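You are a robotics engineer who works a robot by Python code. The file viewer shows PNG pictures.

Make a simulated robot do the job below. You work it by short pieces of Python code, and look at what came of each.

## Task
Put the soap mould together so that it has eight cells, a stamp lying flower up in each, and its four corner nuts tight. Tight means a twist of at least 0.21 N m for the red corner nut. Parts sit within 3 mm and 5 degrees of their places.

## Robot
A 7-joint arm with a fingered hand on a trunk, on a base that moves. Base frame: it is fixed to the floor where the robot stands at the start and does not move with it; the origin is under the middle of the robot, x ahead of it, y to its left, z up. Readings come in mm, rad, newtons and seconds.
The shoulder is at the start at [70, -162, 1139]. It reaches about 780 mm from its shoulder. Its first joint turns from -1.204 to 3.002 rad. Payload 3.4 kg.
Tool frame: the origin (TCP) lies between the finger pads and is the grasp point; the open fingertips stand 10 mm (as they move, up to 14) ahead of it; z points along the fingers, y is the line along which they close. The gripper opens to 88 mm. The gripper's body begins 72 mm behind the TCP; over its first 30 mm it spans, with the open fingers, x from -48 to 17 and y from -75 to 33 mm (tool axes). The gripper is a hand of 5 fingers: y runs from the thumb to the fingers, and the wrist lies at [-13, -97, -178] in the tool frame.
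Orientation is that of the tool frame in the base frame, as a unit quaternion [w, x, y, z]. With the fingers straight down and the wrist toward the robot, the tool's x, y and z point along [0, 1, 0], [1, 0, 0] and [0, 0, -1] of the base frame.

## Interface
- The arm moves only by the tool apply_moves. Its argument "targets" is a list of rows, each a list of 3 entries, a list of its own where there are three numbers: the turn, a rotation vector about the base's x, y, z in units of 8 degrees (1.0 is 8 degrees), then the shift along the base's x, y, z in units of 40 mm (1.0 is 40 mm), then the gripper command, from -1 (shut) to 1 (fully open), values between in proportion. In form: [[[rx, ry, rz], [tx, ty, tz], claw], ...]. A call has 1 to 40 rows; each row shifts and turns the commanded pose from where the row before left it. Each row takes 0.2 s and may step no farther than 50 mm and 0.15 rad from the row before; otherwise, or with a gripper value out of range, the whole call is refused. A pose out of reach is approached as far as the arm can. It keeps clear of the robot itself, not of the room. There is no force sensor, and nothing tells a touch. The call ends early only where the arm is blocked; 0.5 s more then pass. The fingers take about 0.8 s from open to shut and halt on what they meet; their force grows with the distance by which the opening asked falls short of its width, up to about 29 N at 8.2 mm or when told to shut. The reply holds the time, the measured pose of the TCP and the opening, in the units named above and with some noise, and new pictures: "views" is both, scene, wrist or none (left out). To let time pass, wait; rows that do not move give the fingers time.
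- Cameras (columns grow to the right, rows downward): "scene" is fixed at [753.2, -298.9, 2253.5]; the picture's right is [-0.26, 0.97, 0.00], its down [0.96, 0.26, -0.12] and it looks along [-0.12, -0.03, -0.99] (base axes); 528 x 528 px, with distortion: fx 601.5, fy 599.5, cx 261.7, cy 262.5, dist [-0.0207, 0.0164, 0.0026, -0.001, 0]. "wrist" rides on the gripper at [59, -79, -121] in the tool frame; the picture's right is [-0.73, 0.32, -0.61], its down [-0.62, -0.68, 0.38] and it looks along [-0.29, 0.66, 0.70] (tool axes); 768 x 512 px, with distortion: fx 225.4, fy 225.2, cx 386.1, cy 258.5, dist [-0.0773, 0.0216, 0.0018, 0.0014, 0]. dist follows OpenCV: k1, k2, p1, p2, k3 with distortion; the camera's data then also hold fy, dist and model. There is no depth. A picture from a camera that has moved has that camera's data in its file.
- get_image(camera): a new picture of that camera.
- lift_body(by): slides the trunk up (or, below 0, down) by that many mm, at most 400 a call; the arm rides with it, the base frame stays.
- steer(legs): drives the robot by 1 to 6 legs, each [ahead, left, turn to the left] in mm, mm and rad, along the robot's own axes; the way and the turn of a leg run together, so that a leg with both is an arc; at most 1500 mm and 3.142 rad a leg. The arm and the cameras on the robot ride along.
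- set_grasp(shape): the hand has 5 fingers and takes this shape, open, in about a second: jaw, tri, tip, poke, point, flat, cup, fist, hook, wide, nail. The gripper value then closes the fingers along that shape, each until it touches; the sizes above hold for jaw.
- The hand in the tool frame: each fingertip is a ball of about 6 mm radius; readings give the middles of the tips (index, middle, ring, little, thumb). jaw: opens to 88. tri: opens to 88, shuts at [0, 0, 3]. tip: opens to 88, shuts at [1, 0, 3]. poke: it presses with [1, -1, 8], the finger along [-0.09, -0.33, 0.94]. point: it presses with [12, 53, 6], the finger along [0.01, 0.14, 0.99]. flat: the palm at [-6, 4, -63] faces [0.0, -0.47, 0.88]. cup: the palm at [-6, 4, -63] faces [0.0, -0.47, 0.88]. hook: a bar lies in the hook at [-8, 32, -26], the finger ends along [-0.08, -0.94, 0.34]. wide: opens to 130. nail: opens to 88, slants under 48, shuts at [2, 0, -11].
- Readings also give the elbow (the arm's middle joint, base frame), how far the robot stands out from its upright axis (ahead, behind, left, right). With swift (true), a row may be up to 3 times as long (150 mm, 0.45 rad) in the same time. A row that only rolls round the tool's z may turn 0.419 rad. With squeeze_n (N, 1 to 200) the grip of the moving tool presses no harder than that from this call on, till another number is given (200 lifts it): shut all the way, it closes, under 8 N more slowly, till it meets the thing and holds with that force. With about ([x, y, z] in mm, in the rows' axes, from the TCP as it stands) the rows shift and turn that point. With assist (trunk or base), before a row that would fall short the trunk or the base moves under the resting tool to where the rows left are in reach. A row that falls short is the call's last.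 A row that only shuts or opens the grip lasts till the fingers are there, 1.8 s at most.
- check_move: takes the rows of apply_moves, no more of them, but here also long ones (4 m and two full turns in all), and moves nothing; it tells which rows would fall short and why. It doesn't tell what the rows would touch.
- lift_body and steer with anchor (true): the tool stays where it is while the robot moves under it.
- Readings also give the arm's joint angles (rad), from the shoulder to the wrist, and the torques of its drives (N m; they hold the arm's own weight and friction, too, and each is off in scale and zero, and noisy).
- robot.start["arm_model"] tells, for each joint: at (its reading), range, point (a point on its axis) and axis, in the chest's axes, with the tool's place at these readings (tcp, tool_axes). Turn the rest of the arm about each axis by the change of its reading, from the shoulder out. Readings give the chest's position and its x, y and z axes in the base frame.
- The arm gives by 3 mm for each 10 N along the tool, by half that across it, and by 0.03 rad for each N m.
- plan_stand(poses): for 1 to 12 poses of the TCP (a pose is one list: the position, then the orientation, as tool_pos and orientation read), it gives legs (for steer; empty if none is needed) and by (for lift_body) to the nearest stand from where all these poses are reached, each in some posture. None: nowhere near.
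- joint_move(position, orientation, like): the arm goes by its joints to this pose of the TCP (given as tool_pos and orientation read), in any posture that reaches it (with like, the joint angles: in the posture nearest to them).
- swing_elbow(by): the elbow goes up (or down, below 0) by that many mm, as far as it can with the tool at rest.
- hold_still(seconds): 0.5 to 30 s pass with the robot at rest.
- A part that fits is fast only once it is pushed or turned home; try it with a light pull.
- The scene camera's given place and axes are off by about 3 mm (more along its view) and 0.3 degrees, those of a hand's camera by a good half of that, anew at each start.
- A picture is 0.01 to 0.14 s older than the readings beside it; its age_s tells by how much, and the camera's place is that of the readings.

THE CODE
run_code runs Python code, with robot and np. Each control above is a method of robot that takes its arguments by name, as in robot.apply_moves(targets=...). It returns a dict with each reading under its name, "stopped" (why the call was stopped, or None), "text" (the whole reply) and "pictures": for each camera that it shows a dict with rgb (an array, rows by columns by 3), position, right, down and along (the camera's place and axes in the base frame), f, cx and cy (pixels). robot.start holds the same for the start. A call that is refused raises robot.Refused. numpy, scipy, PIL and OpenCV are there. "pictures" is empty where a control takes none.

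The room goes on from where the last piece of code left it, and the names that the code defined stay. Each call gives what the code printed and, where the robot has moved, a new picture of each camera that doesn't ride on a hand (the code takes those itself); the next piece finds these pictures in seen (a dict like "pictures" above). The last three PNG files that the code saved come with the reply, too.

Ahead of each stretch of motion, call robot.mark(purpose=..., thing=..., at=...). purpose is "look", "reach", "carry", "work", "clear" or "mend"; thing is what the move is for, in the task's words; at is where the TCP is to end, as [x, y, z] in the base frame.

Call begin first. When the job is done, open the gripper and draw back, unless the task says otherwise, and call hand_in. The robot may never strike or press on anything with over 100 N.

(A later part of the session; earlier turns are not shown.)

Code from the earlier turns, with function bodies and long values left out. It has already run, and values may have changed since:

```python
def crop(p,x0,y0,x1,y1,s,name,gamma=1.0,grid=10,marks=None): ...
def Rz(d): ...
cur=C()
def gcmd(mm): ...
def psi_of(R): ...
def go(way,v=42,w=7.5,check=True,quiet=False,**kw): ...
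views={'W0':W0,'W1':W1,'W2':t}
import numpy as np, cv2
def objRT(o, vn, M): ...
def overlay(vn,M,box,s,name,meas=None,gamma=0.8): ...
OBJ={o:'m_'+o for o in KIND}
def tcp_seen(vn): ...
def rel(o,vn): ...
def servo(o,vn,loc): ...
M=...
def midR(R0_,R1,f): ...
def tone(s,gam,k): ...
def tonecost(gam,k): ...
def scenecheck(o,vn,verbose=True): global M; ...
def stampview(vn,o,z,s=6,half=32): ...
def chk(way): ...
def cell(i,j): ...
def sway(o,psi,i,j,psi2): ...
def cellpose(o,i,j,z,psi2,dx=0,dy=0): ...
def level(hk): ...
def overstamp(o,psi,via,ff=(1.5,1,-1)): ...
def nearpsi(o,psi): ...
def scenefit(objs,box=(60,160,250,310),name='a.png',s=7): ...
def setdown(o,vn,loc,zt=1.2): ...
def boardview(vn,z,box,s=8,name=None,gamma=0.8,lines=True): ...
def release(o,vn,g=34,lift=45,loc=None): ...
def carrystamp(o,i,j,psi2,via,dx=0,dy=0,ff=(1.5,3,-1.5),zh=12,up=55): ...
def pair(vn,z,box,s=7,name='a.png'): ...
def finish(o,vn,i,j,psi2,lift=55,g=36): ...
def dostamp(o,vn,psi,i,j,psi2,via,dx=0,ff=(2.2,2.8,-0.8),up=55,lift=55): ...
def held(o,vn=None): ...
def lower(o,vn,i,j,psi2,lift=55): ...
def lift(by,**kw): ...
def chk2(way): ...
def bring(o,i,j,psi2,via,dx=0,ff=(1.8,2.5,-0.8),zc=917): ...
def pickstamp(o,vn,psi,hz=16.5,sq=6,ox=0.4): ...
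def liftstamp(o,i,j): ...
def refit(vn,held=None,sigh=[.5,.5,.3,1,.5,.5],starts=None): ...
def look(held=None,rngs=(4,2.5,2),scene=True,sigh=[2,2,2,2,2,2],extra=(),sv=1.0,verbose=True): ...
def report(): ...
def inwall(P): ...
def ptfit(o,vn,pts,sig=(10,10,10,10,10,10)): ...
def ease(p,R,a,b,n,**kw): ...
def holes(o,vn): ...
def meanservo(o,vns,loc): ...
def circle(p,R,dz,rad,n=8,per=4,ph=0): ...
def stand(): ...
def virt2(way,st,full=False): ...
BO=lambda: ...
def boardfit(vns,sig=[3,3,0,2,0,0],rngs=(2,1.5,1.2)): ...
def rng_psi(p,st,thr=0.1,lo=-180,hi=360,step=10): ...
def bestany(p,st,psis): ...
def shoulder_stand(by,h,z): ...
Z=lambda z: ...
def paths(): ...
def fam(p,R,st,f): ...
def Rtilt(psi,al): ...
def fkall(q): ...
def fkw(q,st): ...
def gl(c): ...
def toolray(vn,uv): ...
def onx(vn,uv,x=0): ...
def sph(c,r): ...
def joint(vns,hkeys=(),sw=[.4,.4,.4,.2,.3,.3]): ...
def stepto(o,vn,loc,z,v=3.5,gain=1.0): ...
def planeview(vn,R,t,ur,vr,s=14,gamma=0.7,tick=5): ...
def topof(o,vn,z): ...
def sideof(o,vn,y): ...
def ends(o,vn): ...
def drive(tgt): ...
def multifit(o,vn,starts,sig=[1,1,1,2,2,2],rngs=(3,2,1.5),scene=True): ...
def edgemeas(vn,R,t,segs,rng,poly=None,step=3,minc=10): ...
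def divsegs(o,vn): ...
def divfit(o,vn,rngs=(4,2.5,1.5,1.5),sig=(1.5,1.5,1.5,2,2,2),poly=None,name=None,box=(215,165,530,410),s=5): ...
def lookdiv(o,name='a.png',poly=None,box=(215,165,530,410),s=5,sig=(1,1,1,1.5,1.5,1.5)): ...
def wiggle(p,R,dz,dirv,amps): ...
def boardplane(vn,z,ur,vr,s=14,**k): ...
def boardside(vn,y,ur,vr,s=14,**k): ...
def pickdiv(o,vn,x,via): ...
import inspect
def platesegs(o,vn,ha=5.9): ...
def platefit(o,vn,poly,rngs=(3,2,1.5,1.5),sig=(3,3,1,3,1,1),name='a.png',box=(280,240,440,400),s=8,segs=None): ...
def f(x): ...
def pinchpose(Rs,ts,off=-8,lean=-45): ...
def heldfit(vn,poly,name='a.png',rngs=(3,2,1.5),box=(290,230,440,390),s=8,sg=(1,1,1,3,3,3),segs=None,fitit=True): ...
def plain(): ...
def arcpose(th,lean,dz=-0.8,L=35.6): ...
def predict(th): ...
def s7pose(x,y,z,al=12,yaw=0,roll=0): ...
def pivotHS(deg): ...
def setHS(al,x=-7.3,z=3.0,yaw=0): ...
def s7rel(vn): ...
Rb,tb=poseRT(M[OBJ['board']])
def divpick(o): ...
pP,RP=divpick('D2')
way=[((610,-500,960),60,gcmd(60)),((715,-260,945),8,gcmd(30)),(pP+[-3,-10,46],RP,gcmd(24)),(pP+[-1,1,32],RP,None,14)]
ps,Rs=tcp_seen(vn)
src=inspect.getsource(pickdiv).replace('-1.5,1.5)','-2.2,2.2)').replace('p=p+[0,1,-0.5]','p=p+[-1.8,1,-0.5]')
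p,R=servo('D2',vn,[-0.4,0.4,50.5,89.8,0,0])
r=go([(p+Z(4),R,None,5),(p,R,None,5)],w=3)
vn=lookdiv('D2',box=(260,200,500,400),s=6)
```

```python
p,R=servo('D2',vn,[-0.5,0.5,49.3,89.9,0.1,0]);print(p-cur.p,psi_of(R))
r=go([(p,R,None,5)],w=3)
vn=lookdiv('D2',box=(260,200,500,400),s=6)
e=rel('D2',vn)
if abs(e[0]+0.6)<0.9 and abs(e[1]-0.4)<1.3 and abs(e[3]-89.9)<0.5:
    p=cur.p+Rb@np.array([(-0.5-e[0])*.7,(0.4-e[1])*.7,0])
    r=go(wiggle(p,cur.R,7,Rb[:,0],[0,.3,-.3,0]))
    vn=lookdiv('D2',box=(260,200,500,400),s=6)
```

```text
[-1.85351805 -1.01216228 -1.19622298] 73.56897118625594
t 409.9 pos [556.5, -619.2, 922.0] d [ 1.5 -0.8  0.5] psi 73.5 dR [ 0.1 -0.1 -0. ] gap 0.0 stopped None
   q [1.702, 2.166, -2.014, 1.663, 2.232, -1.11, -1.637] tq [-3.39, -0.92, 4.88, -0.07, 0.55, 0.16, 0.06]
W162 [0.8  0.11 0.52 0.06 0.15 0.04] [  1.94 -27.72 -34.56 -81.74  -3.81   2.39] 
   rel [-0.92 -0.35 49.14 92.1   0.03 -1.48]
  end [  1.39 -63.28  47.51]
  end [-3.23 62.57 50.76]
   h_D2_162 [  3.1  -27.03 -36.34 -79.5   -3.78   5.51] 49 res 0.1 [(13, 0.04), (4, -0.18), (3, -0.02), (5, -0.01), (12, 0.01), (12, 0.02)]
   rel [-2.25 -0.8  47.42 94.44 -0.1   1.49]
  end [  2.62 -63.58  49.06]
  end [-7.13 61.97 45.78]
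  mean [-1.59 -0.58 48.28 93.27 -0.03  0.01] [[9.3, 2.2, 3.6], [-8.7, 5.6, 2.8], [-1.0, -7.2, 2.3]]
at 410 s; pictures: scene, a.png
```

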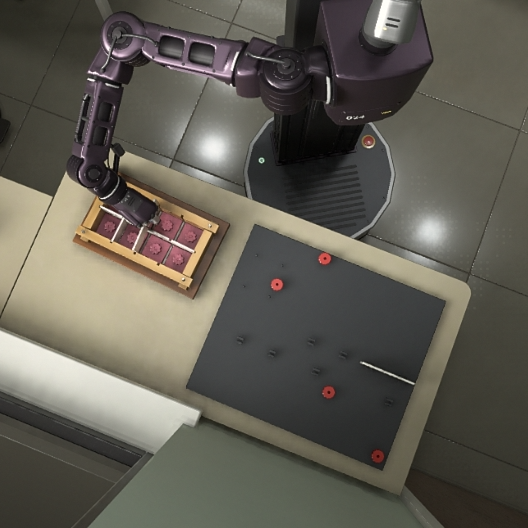

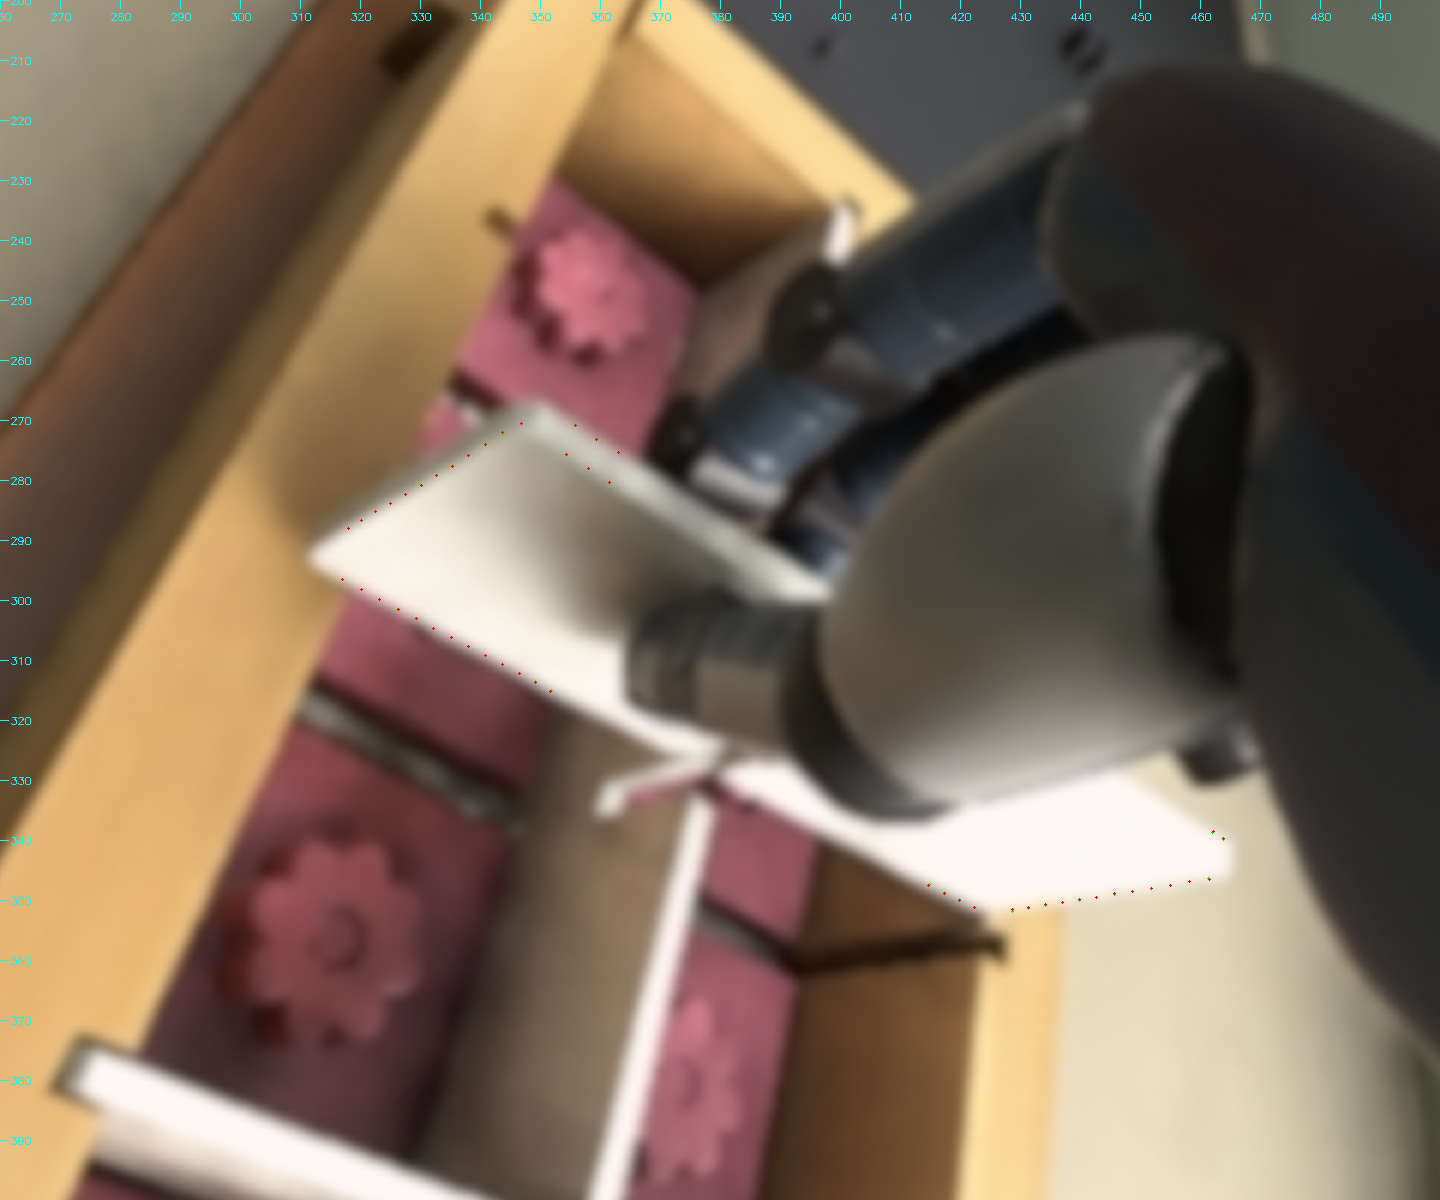

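```python
k=OBJ['D2'];M[k][:]=[3.0,-27.6,-35.0,-79.6,-4.0,3.6]
pD=np.array([(355,300),(362,290),(366,262),(400,238),(440,210),(520,200),(520,420),(485,380),(468,328),(440,330),(405,342),(385,330),(360,322)],np.float32).reshape(-1,1,2)
divfit('D2',vn,rngs=(3,2,1.5),sig=(2,1,0.6,3,1,0.7),poly=pD,name='a.png',box=(260,200,500,400),s=6);ends('D2',vn)
```

```text
h_D2_162 [  3.07 -27.06 -36.3  -79.51  -3.87   5.47] 55 res 0.11 [(14, 0.05), (6, -0.24), (2, 0.01), (9, 0.08), (12, -0.01), (12, 0.04)]
   rel [-2.22 -0.78 47.45 94.43 -0.19  1.45]
  end [  2.64 -63.56  49.04]
  end [-7.08 62.   45.85]
at 410 s; pictures: a.png
```

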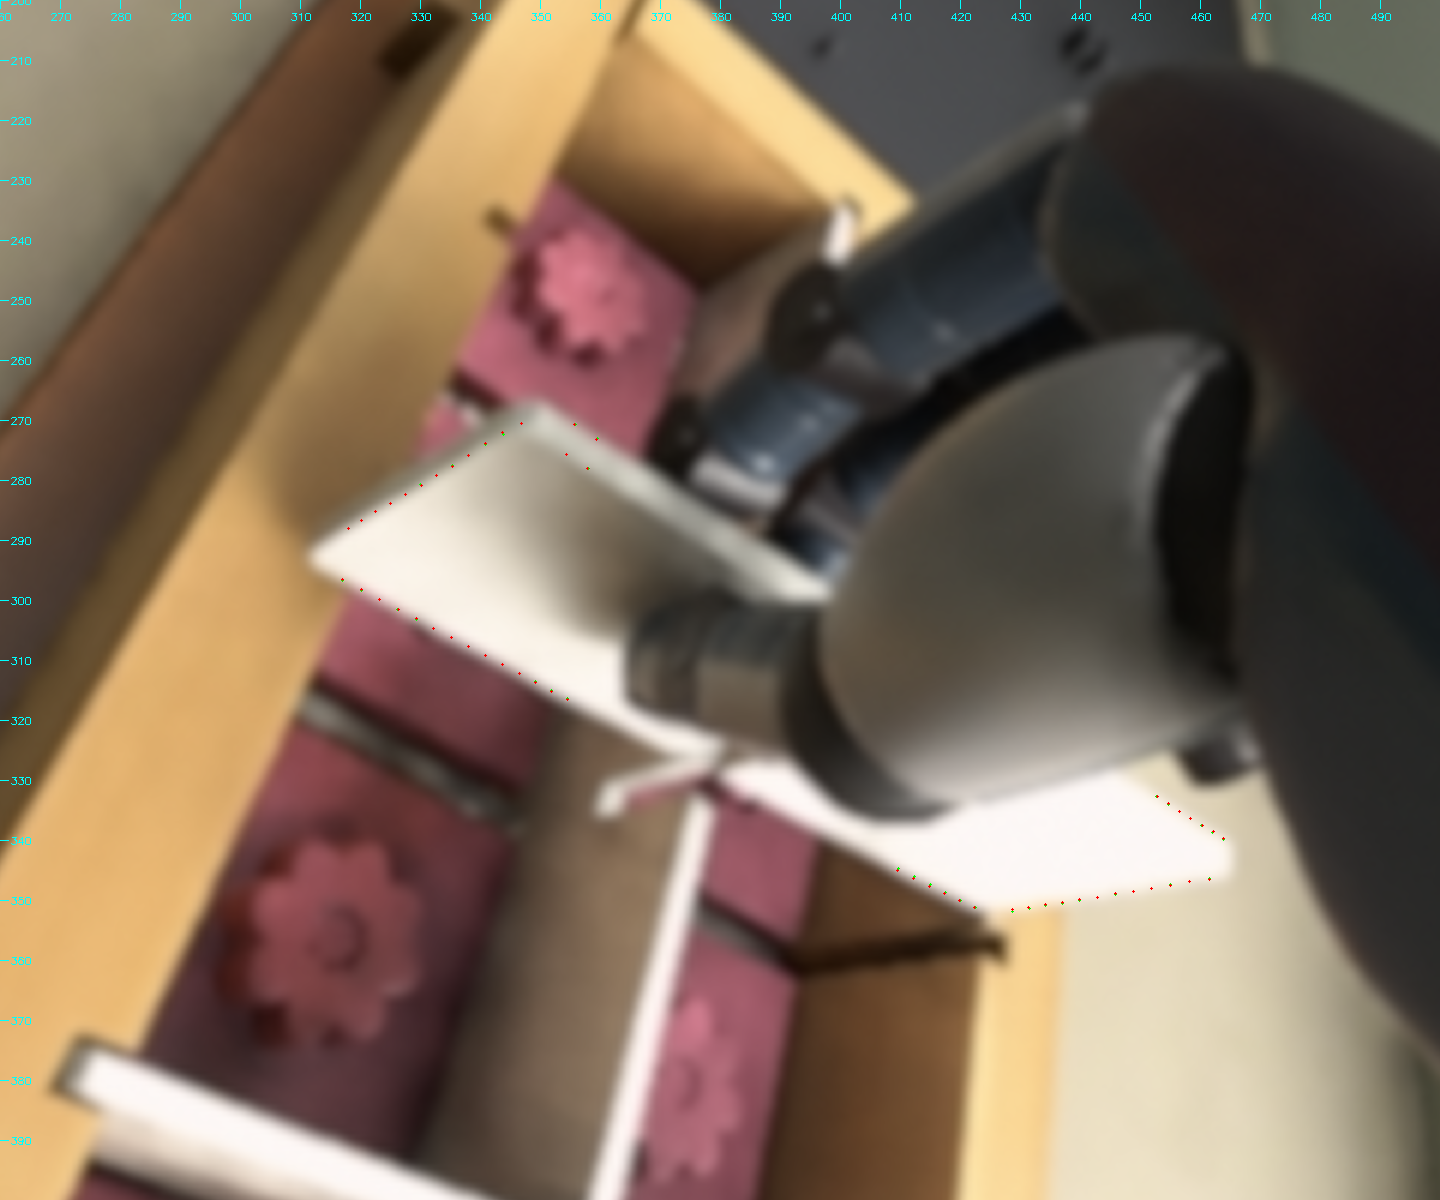

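```python
M[k][:]=[2.7,-27.3,-35.3,-80.0,-3.9,4.2];print(rel('D2',vn).round(2))
p,R=servo('D2',vn,[-0.5,0.3,50.2,89.9,0.1,0]);print(p-cur.p,psi_of(R))
r=go([(p,R,None,5)],w=2.2)
def ld2(o):
    vn=look(None,scene=False,verbose=False);k=OBJ[o];print(vn,M['v_'+vn].round(2))
    divfit(o,vn,rngs=(4,2.5,1.5),sig=(2,1,0.6,3,1,0.7),poly=pD,name='a.png',box=(260,200,500,400),s=6);ends(o,vn);print(np.array(cur.r['fingertips'])[[0,1,4]].tolist());return vn
vn=ld2('D2')
```

```text
[-1.76 -0.64 48.43 93.9  -0.18  0.21]
[0.84761402 0.49985006 1.65550599] 69.58485662616093
t 410.6 pos [557.5, -618.8, 923.9] d [ 1.7 -0.9  0.7] psi 69.7 dR [-0.   0.1  0.1] gap 0.0 stopped None
   q [1.689, 2.185, -2.002, 1.691, 2.227, -1.065, -1.58] tq [-2.86, -0.65, 4.82, -0.52, 0.63, 0.22, 0.05]
W163 [ 0.23 -0.68  0.78 -0.02  0.11  0.16]
   h_D2_162 [  2.67 -27.04 -35.31 -76.55  -5.48   8.28] 29 res 0.17 [(14, 0.04), (3, -0.05), (12, -0.01)]
   rel [-0.78 -0.34 51.12 93.77 -1.99  4.13]
  end [  3.27 -63.03  55.65]
  end [-4.84 62.35 46.59]
[[8.6, 2.8, 2.7], [-8.7, 5.6, 2.8], [-1.0, -7.2, 2.3]]
at 411 s; pictures: scene, a.png
```

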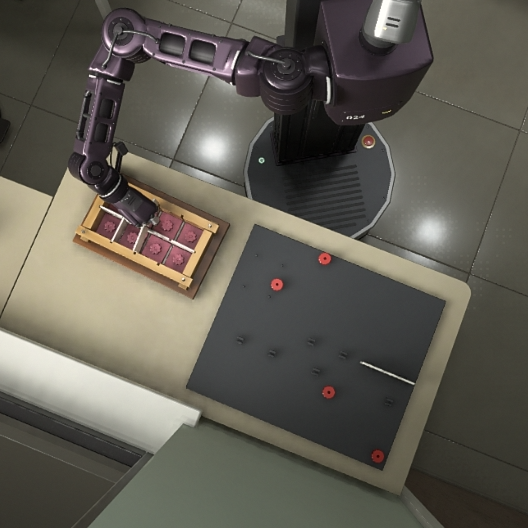

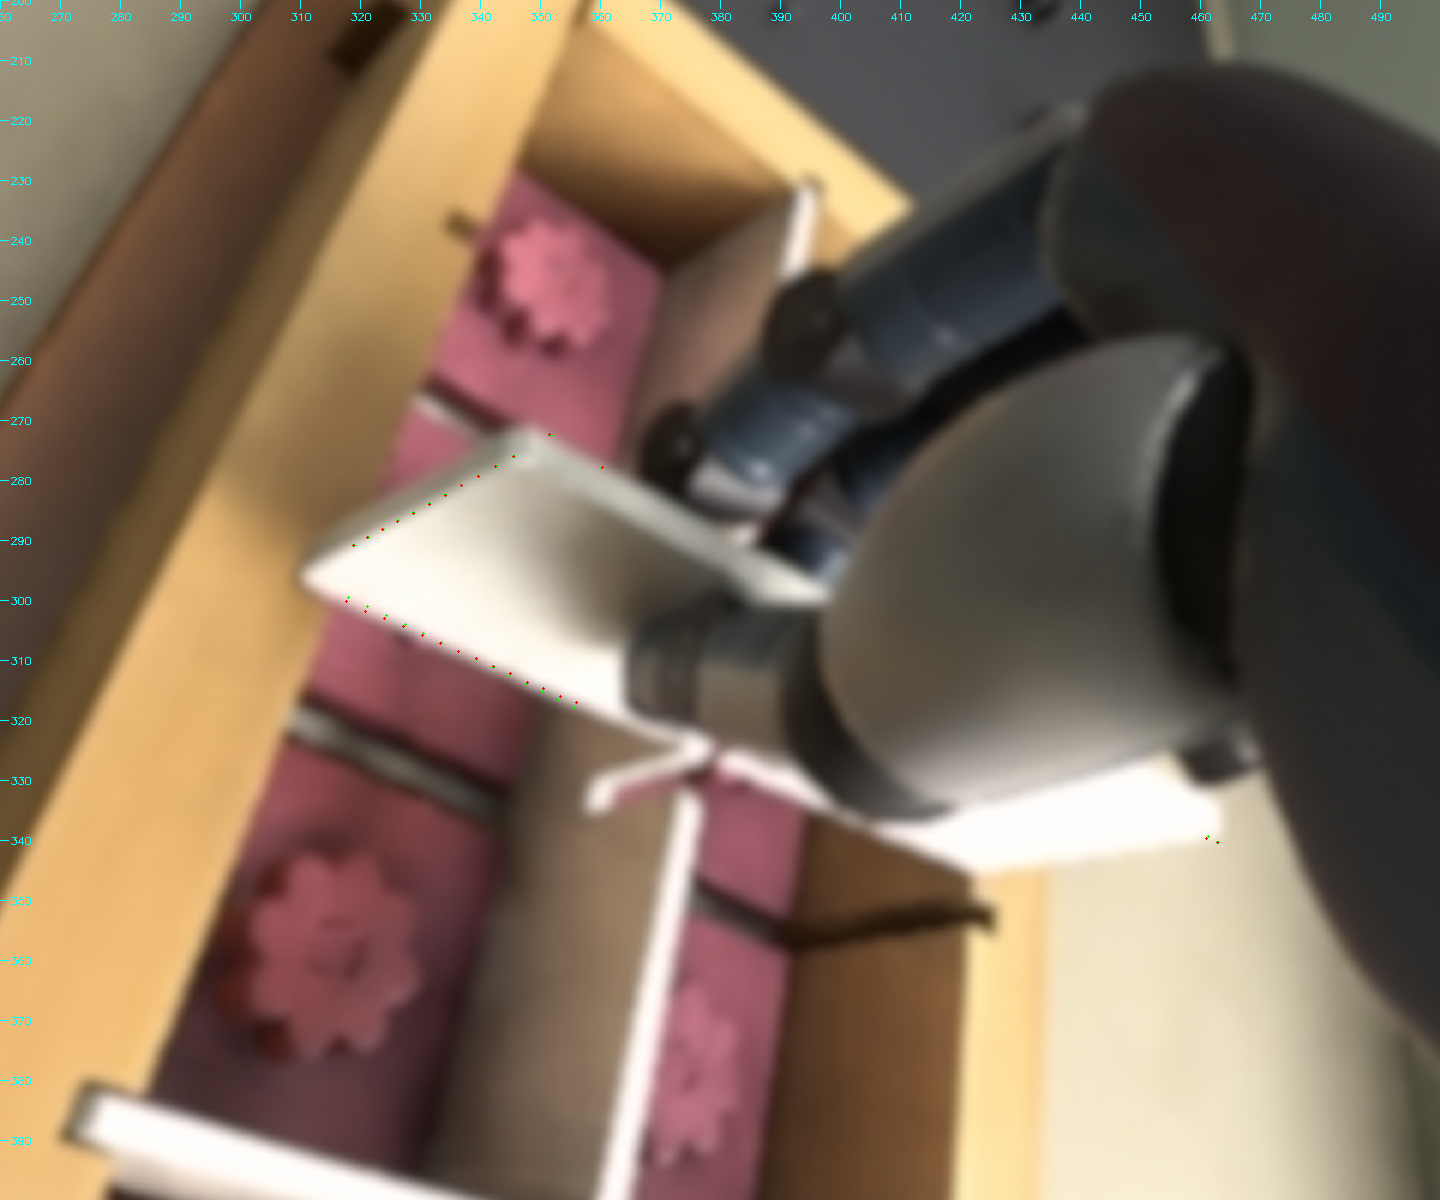

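```python
k=OBJ['D2'];M[k][:]=[4.5,-27.0,-36,-75.3,-3.9,5.0]
divfit('D2',vn,rngs=(5,3,2,1.5),sig=(2,1,1,3,1,1.5),poly=pD,name='a.png',box=(290,250,480,370),s=8);ends('D2',vn)
v2=plain();crop(views[v2],400,310,480,370,16,'b.png',1.5,5)
print(v2, np.abs(views[v2]['rgb'].astype(float)-views[vn]['rgb'])[250:370,290:480].mean())
```

```text
h_D2_162 [  5.06 -26.88 -36.82 -75.16  -2.5    6.41] 46 res 0.09 [(14, 0.0), (3, -0.33), (2, -0.21), (4, 0.24), (12, -0.01), (11, 0.01)]
   rel [-3.26  0.01 49.79 95.2   0.89  2.17]
  end [  2.46 -62.67  52.18]
  end [-8.98 62.69 47.4 ]
W164 1.7985331186704467
at 411 s; pictures: a.png, b.png
```

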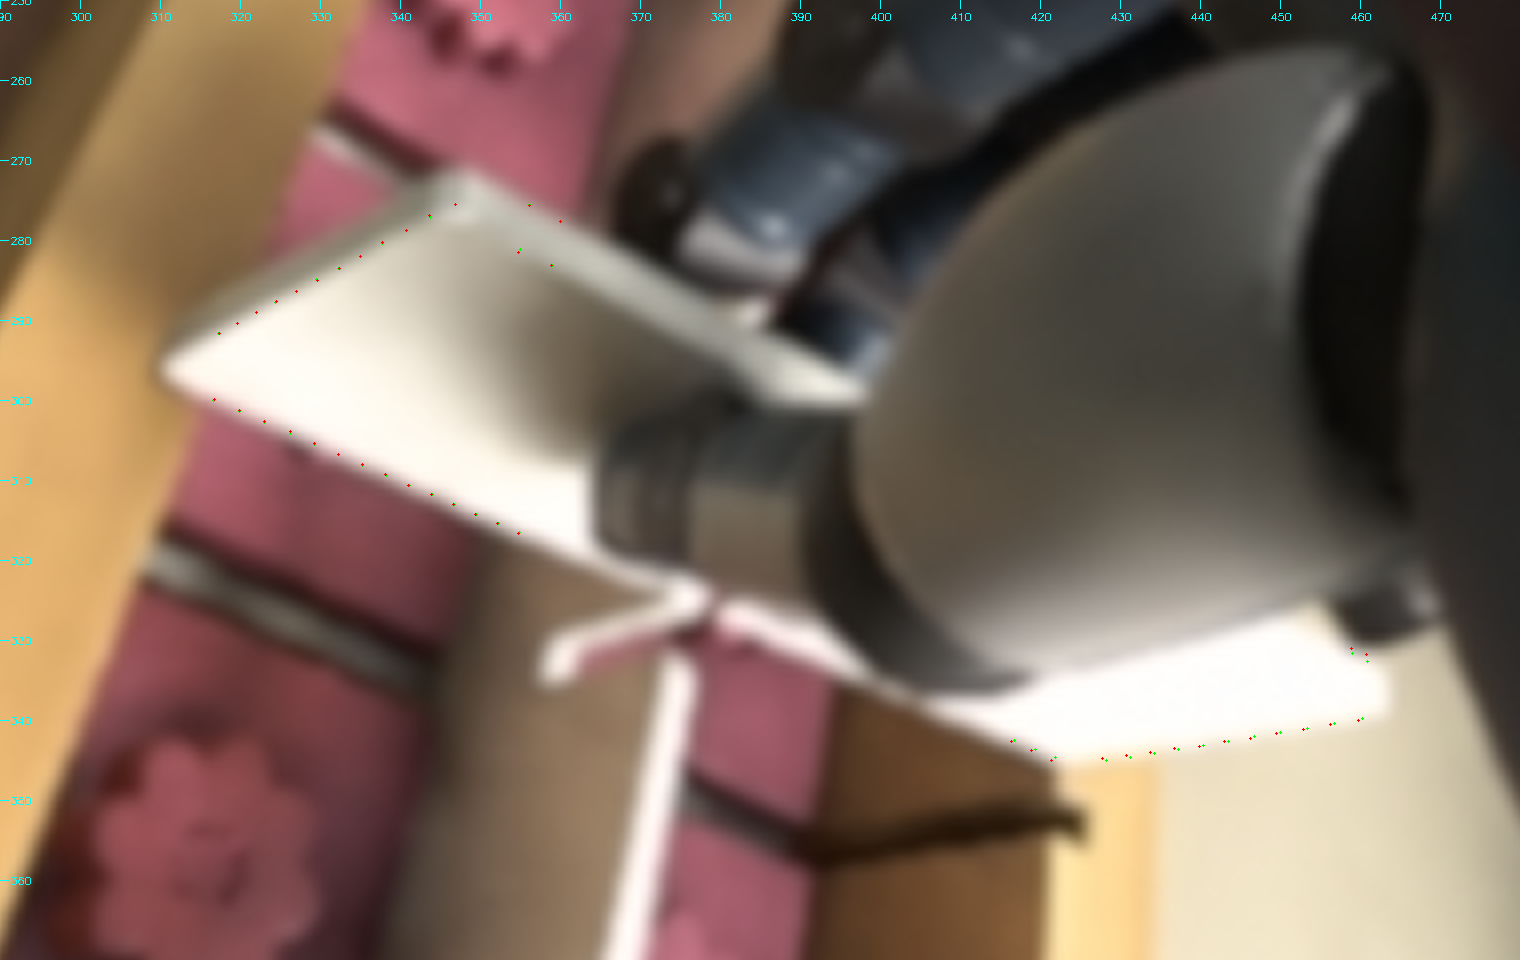

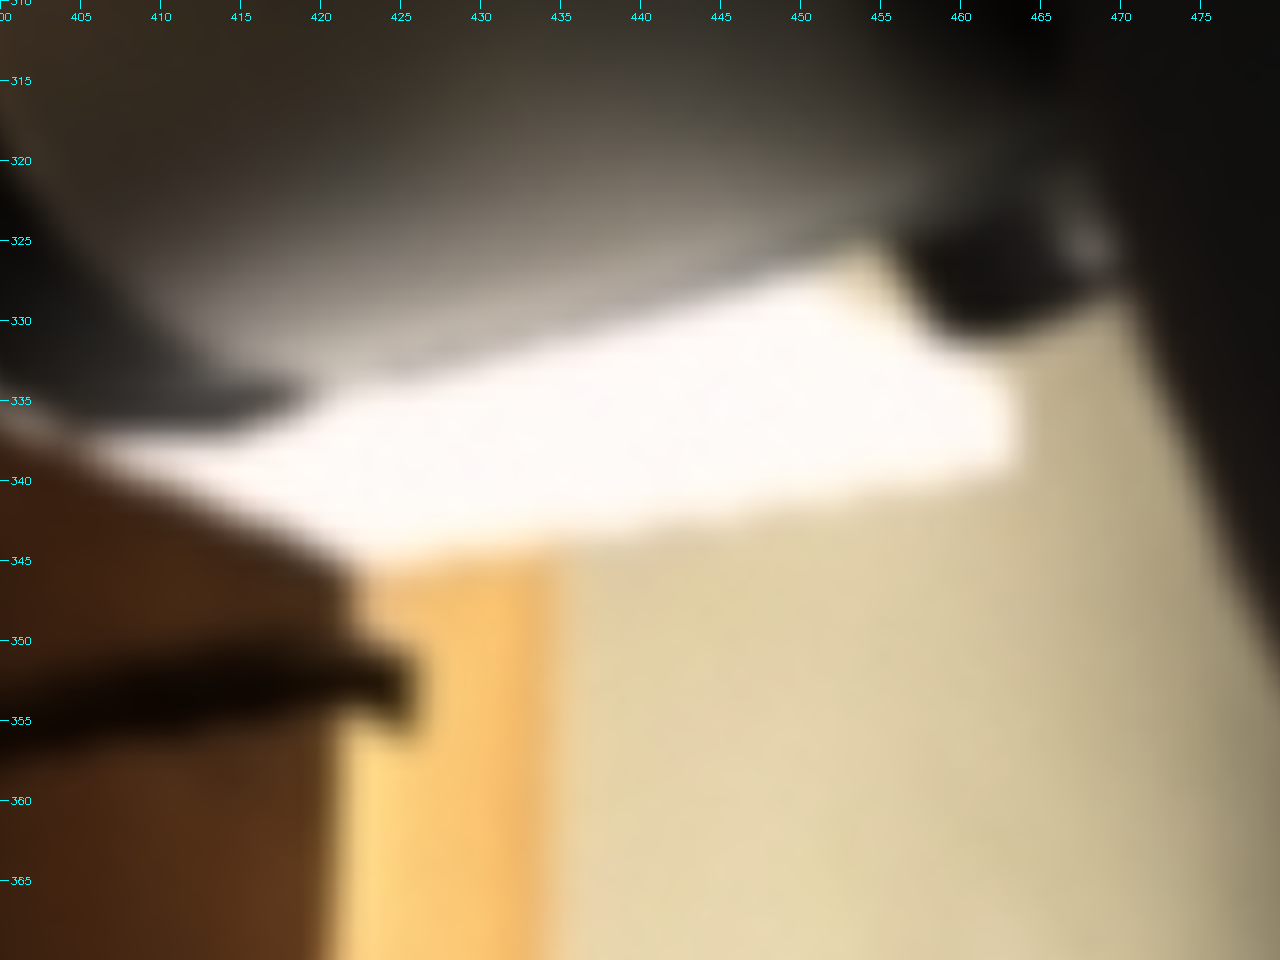

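```python
robot.mark(purpose='mend',thing='short divider',at=[float(v) for v in cur.p-Z(2)])
hbad=M[k].copy();M[k][:]=[-1.3,-27.3,-35.3,-90,-3.9,4.2]
p,R=servo('D2',vn,[-0.4,0.5,48.5,89.9,0,0]);print(p-cur.p,psi_of(R))
ease(cur.p-Z(2)+Rb@np.array([0,0.8,0]),cur.R,0,8,3,squeeze_n=8)
v1=look(None,scene=False,verbose=False);M[k][:]=hbad
crop(views[v1],290,250,480,370,8,'b.png',1,10);print(np.array(cur.r['fingertips'])[[0,1,4]].tolist())
divfit('D2',v1,rngs=(5,3,2,1.5),sig=(2,2,2,3,3,2.5),poly=pD,name='a.png',box=(290,250,480,370),s=8);ends('D2',v1)
```

```text
[ 0.27719618 -1.12207343 -2.82942858] 79.24303461826658
t 412.3 pos [558.9, -620.0, 921.6] d [ 2.3 -1.9  0.4] psi 69.6 dR [0.1 0.1 0. ] gap 6.7 stopped None
   q [1.695, 2.183, -2.012, 1.686, 2.227, -1.059, -1.583] tq [-3.44, -0.57, 4.77, 0.0, 0.49, 0.17, 0.06]
[[7.5, 9.4, 3.4], [-7.0, 10.3, 3.0], [0.2, -10.6, 2.9]]
   h_D2_162 [  2.89 -26.26 -37.2  -78.02  -2.9    4.68] 52 res 0.13 [(15, 0.02), (5, -0.34), (3, 0.03), (8, 0.14), (10, 0.0), (11, -0.03)]
   rel [-1.06  0.21 46.58 92.09  0.8   0.65]
  end [  1.23 -62.73  47.29]
  end [-3.36 63.15 45.86]
at 412 s; pictures: scene, b.png, a.png
```

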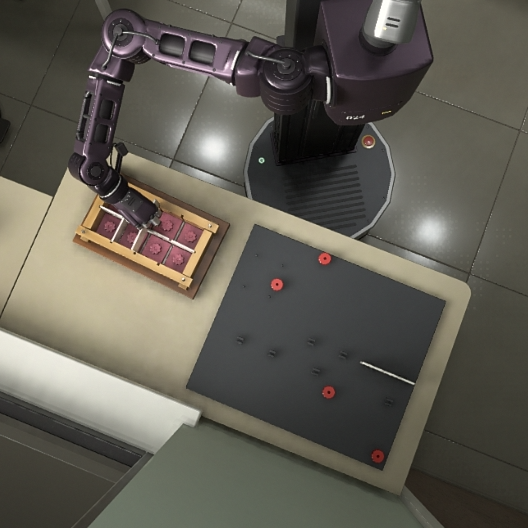

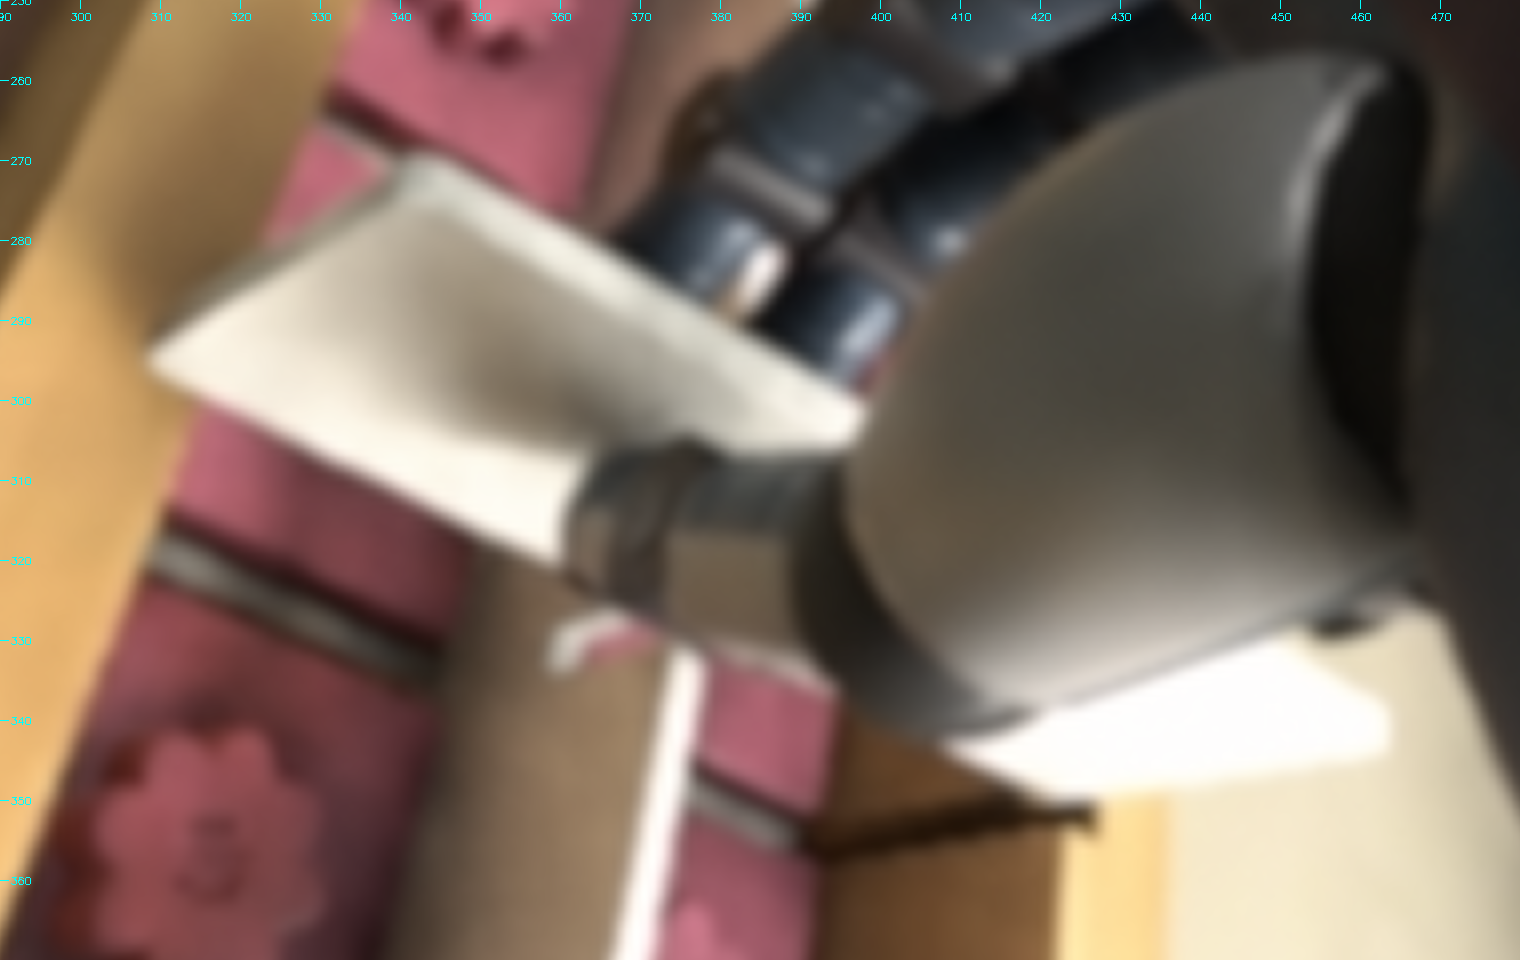

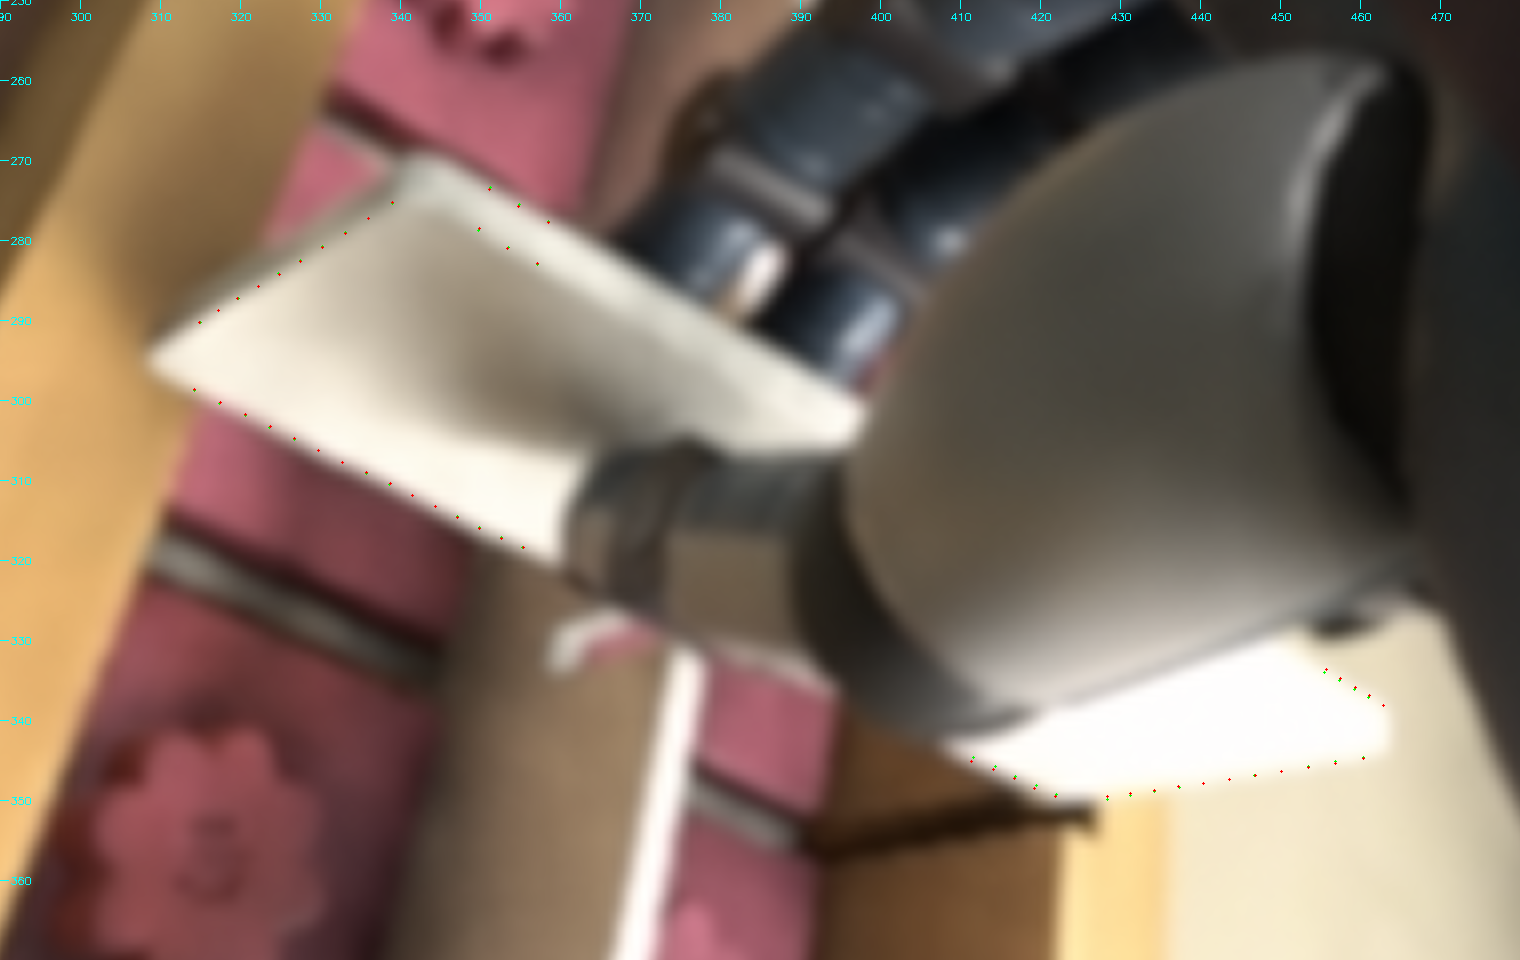

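```python
r=go([(p+Z(0.3),R,None,5)],w=4)
r=go([(cur.p,cur.R,gcmd(1.0))],squeeze_n=8)
vn=look(None,scene=False,verbose=False);M[k][:]=[-1.3,-27.0,-35.8,-90,-3.5,4.2]
print(np.array(cur.r['fingertips'])[[0,1,4]].tolist())
divfit('D2',vn,rngs=(6,4,3,2,1.5),sig=(2,2,2,3,3,2.5),poly=pD,name='a.png',box=(260,200,500,400),s=6);ends('D2',vn)
```

```text
t 413.4 pos [558.0, -619.6, 920.9] d [ 1.9 -0.6  0.3] psi 79.1 dR [ 0.1 -0.1 -0.1] gap 7.7 stopped None
   q [1.717, 2.136, -2.021, 1.628, 2.236, -1.171, -1.723] tq [-2.2, -1.92, 4.76, -0.62, 0.59, 0.02, -0.01]
t 414.4 pos [557.6, -620.0, 920.4] d [ 1.5 -1.  -0.2] psi 79.1 dR [ 0.1 -0.1 -0.1] gap 0.0 stopped None
   q [1.717, 2.138, -2.023, 1.628, 2.236, -1.169, -1.724] tq [-2.48, -1.38, 4.51, -0.27, 0.57, 0.12, 0.02]
[[7.9, 5.9, 2.8], [-6.8, 5.7, 4.2], [0.5, -6.0, 2.3]]
   h_D2_162 [  0.27 -25.96 -37.06 -87.87  -3.33   4.92] 74 res 0.09 [(16, 0.04), (16, -0.08), (3, 0.08), (16, 0.05), (11, 0.02), (12, 0.02)]
   rel [-1.55 -0.74 46.29 91.75  0.62  0.61]
  end [  0.37 -63.7   46.96]
  end [-3.48 62.21 45.61]
at 414 s; pictures: scene, a.png
```

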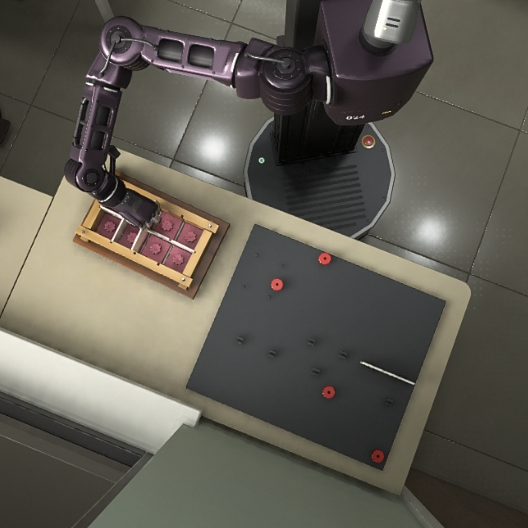

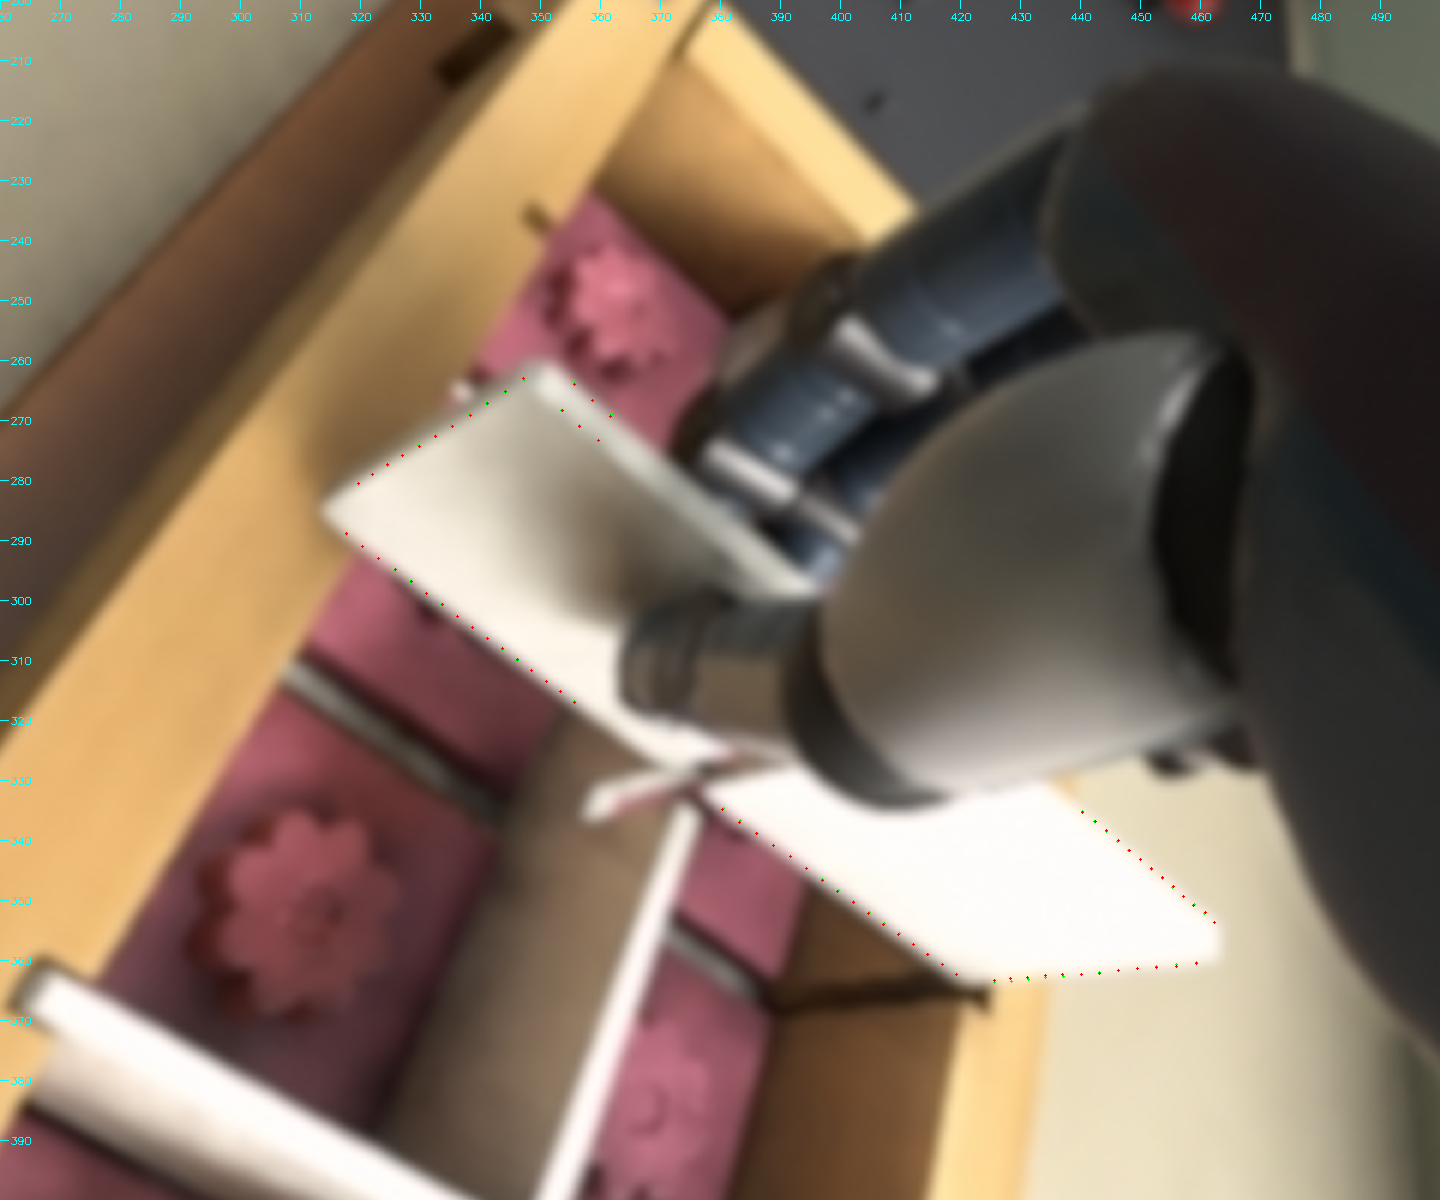

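```python
robot.mark(purpose='carry',thing='short divider',at=[float(v) for v in cur.p-Z(44)])
e=rel('D2',vn);cw=objRT('D2',vn,M)[1];ps,Rs=tcp_seen(vn)
Q=Rz(-1.75);p=cur.p+(Q@(ps-cw)+cw-ps)+Rb@np.array([0.6,1.1,0.2]);print(p-cur.p)
r=go([(p,Q@cur.R,None,5)],w=2)
vn=ld2('D2')
```

```text
[1.06502921 0.08240818 0.2       ]
t 415.1 pos [560.8, -620.6, 921.2] d [ 3.7 -1.6  0.4] psi 77.5 dR [ 0.2 -0.1  0. ] gap 0.0 stopped None
   q [1.716, 2.143, -2.023, 1.632, 2.236, -1.15, -1.702] tq [-2.2, -0.81, 4.36, -0.58, 0.6, 0.15, 0.03]
W167 [-0.23 -0.52  0.66 -0.05  0.23  0.13]
   h_D2_162 [ -0.07 -25.61 -37.06 -88.59  -3.27   5.85] 75 res 0.14 [(16, 0.06), (16, -0.14), (3, -0.35), (16, 0.07), (12, 0.04), (12, 0.09)]
   rel [-0.89  0.74 46.68 89.42  0.83  1.6 ]
  end [ -1.52 -62.22  48.44]
  end [-0.27 63.7  44.93]
[[6.0, 6.6, 2.9], [-8.3, 6.1, 4.3], [0.5, -6.0, 2.3]]
at 415 s; pictures: scene, a.png
```

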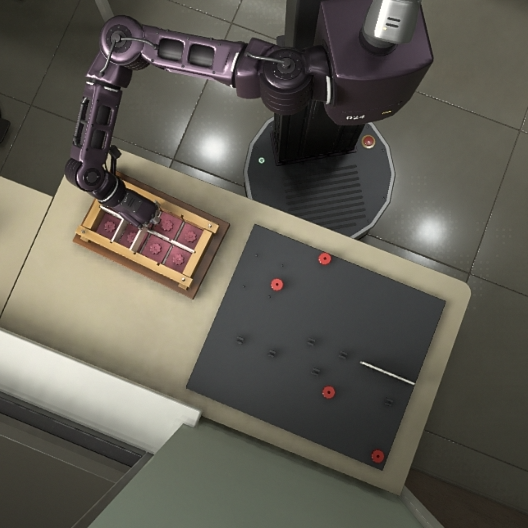

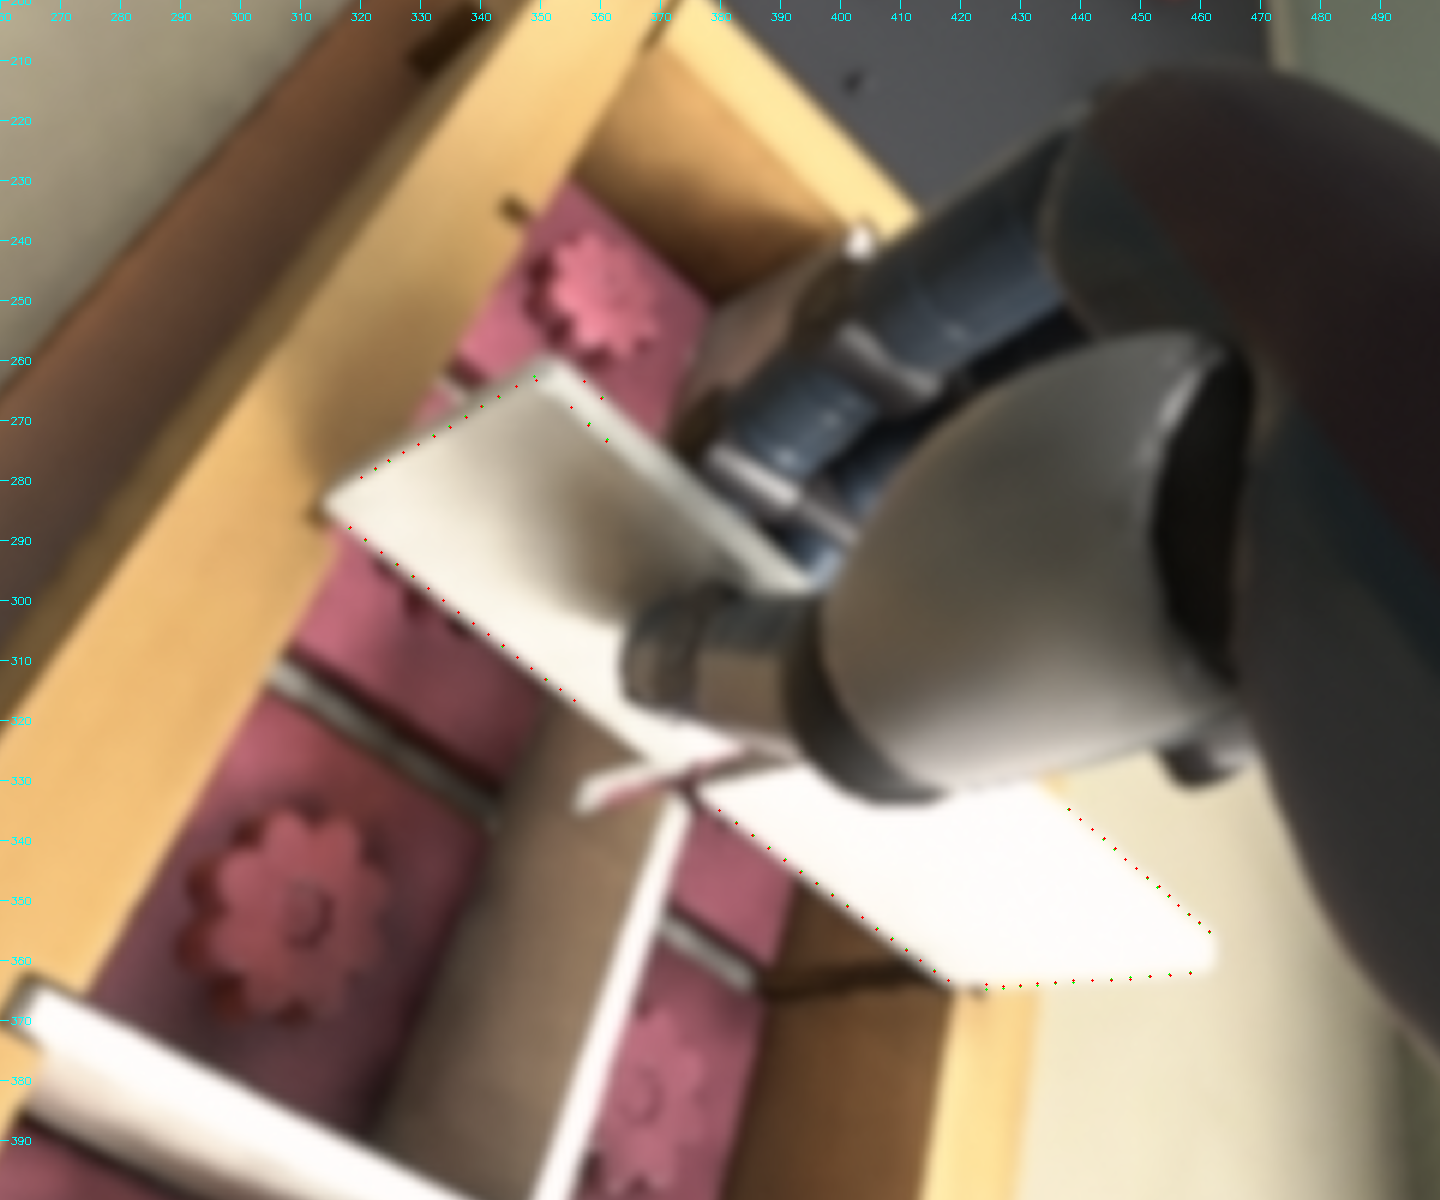

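```python
p=cur.p+Rb@np.array([0.5,-0.3,0]);R=Rz(0.3)@cur.R
r=go([(p,R,None,5)]+wiggle(p,R,6,Rb[:,0],[0.2,.5,-.3,0]))
vn=ld2('D2')
```

```text
t 416.4 pos [560.2, -621.6, 916.2] d [ 3.4 -2.2  1.4] psi 77.3 dR [ 0.2 -0.1 -0.5] gap 0.0 stopped None
   q [1.726, 2.14, -2.044, 1.623, 2.239, -1.141, -1.716] tq [-3.15, -1.21, 3.02, -0.5, 0.31, -0.4, 0.04]
W168 [ 0.99 -0.46  0.33  0.04  0.3  -0.05]
   h_D2_162 [ -1.01 -24.   -37.3  -87.47  -4.11  10.68] 65 res 0.07 [(15, -0.02), (12, -0.08), (1, -1.6), (13, 0.01), (13, -0.03), (11, 0.02)]
   rel [ 0.19 -0.46 41.28 90.42 -0.06  6.35]
  end [  0.64 -63.06  48.24]
  end [-0.26 62.13 34.31]
[[6.8, 4.5, 2.5], [-8.3, 6.1, 4.3], [-1.3, -5.1, 3.1]]
at 416 s; pictures: scene, a.png
```

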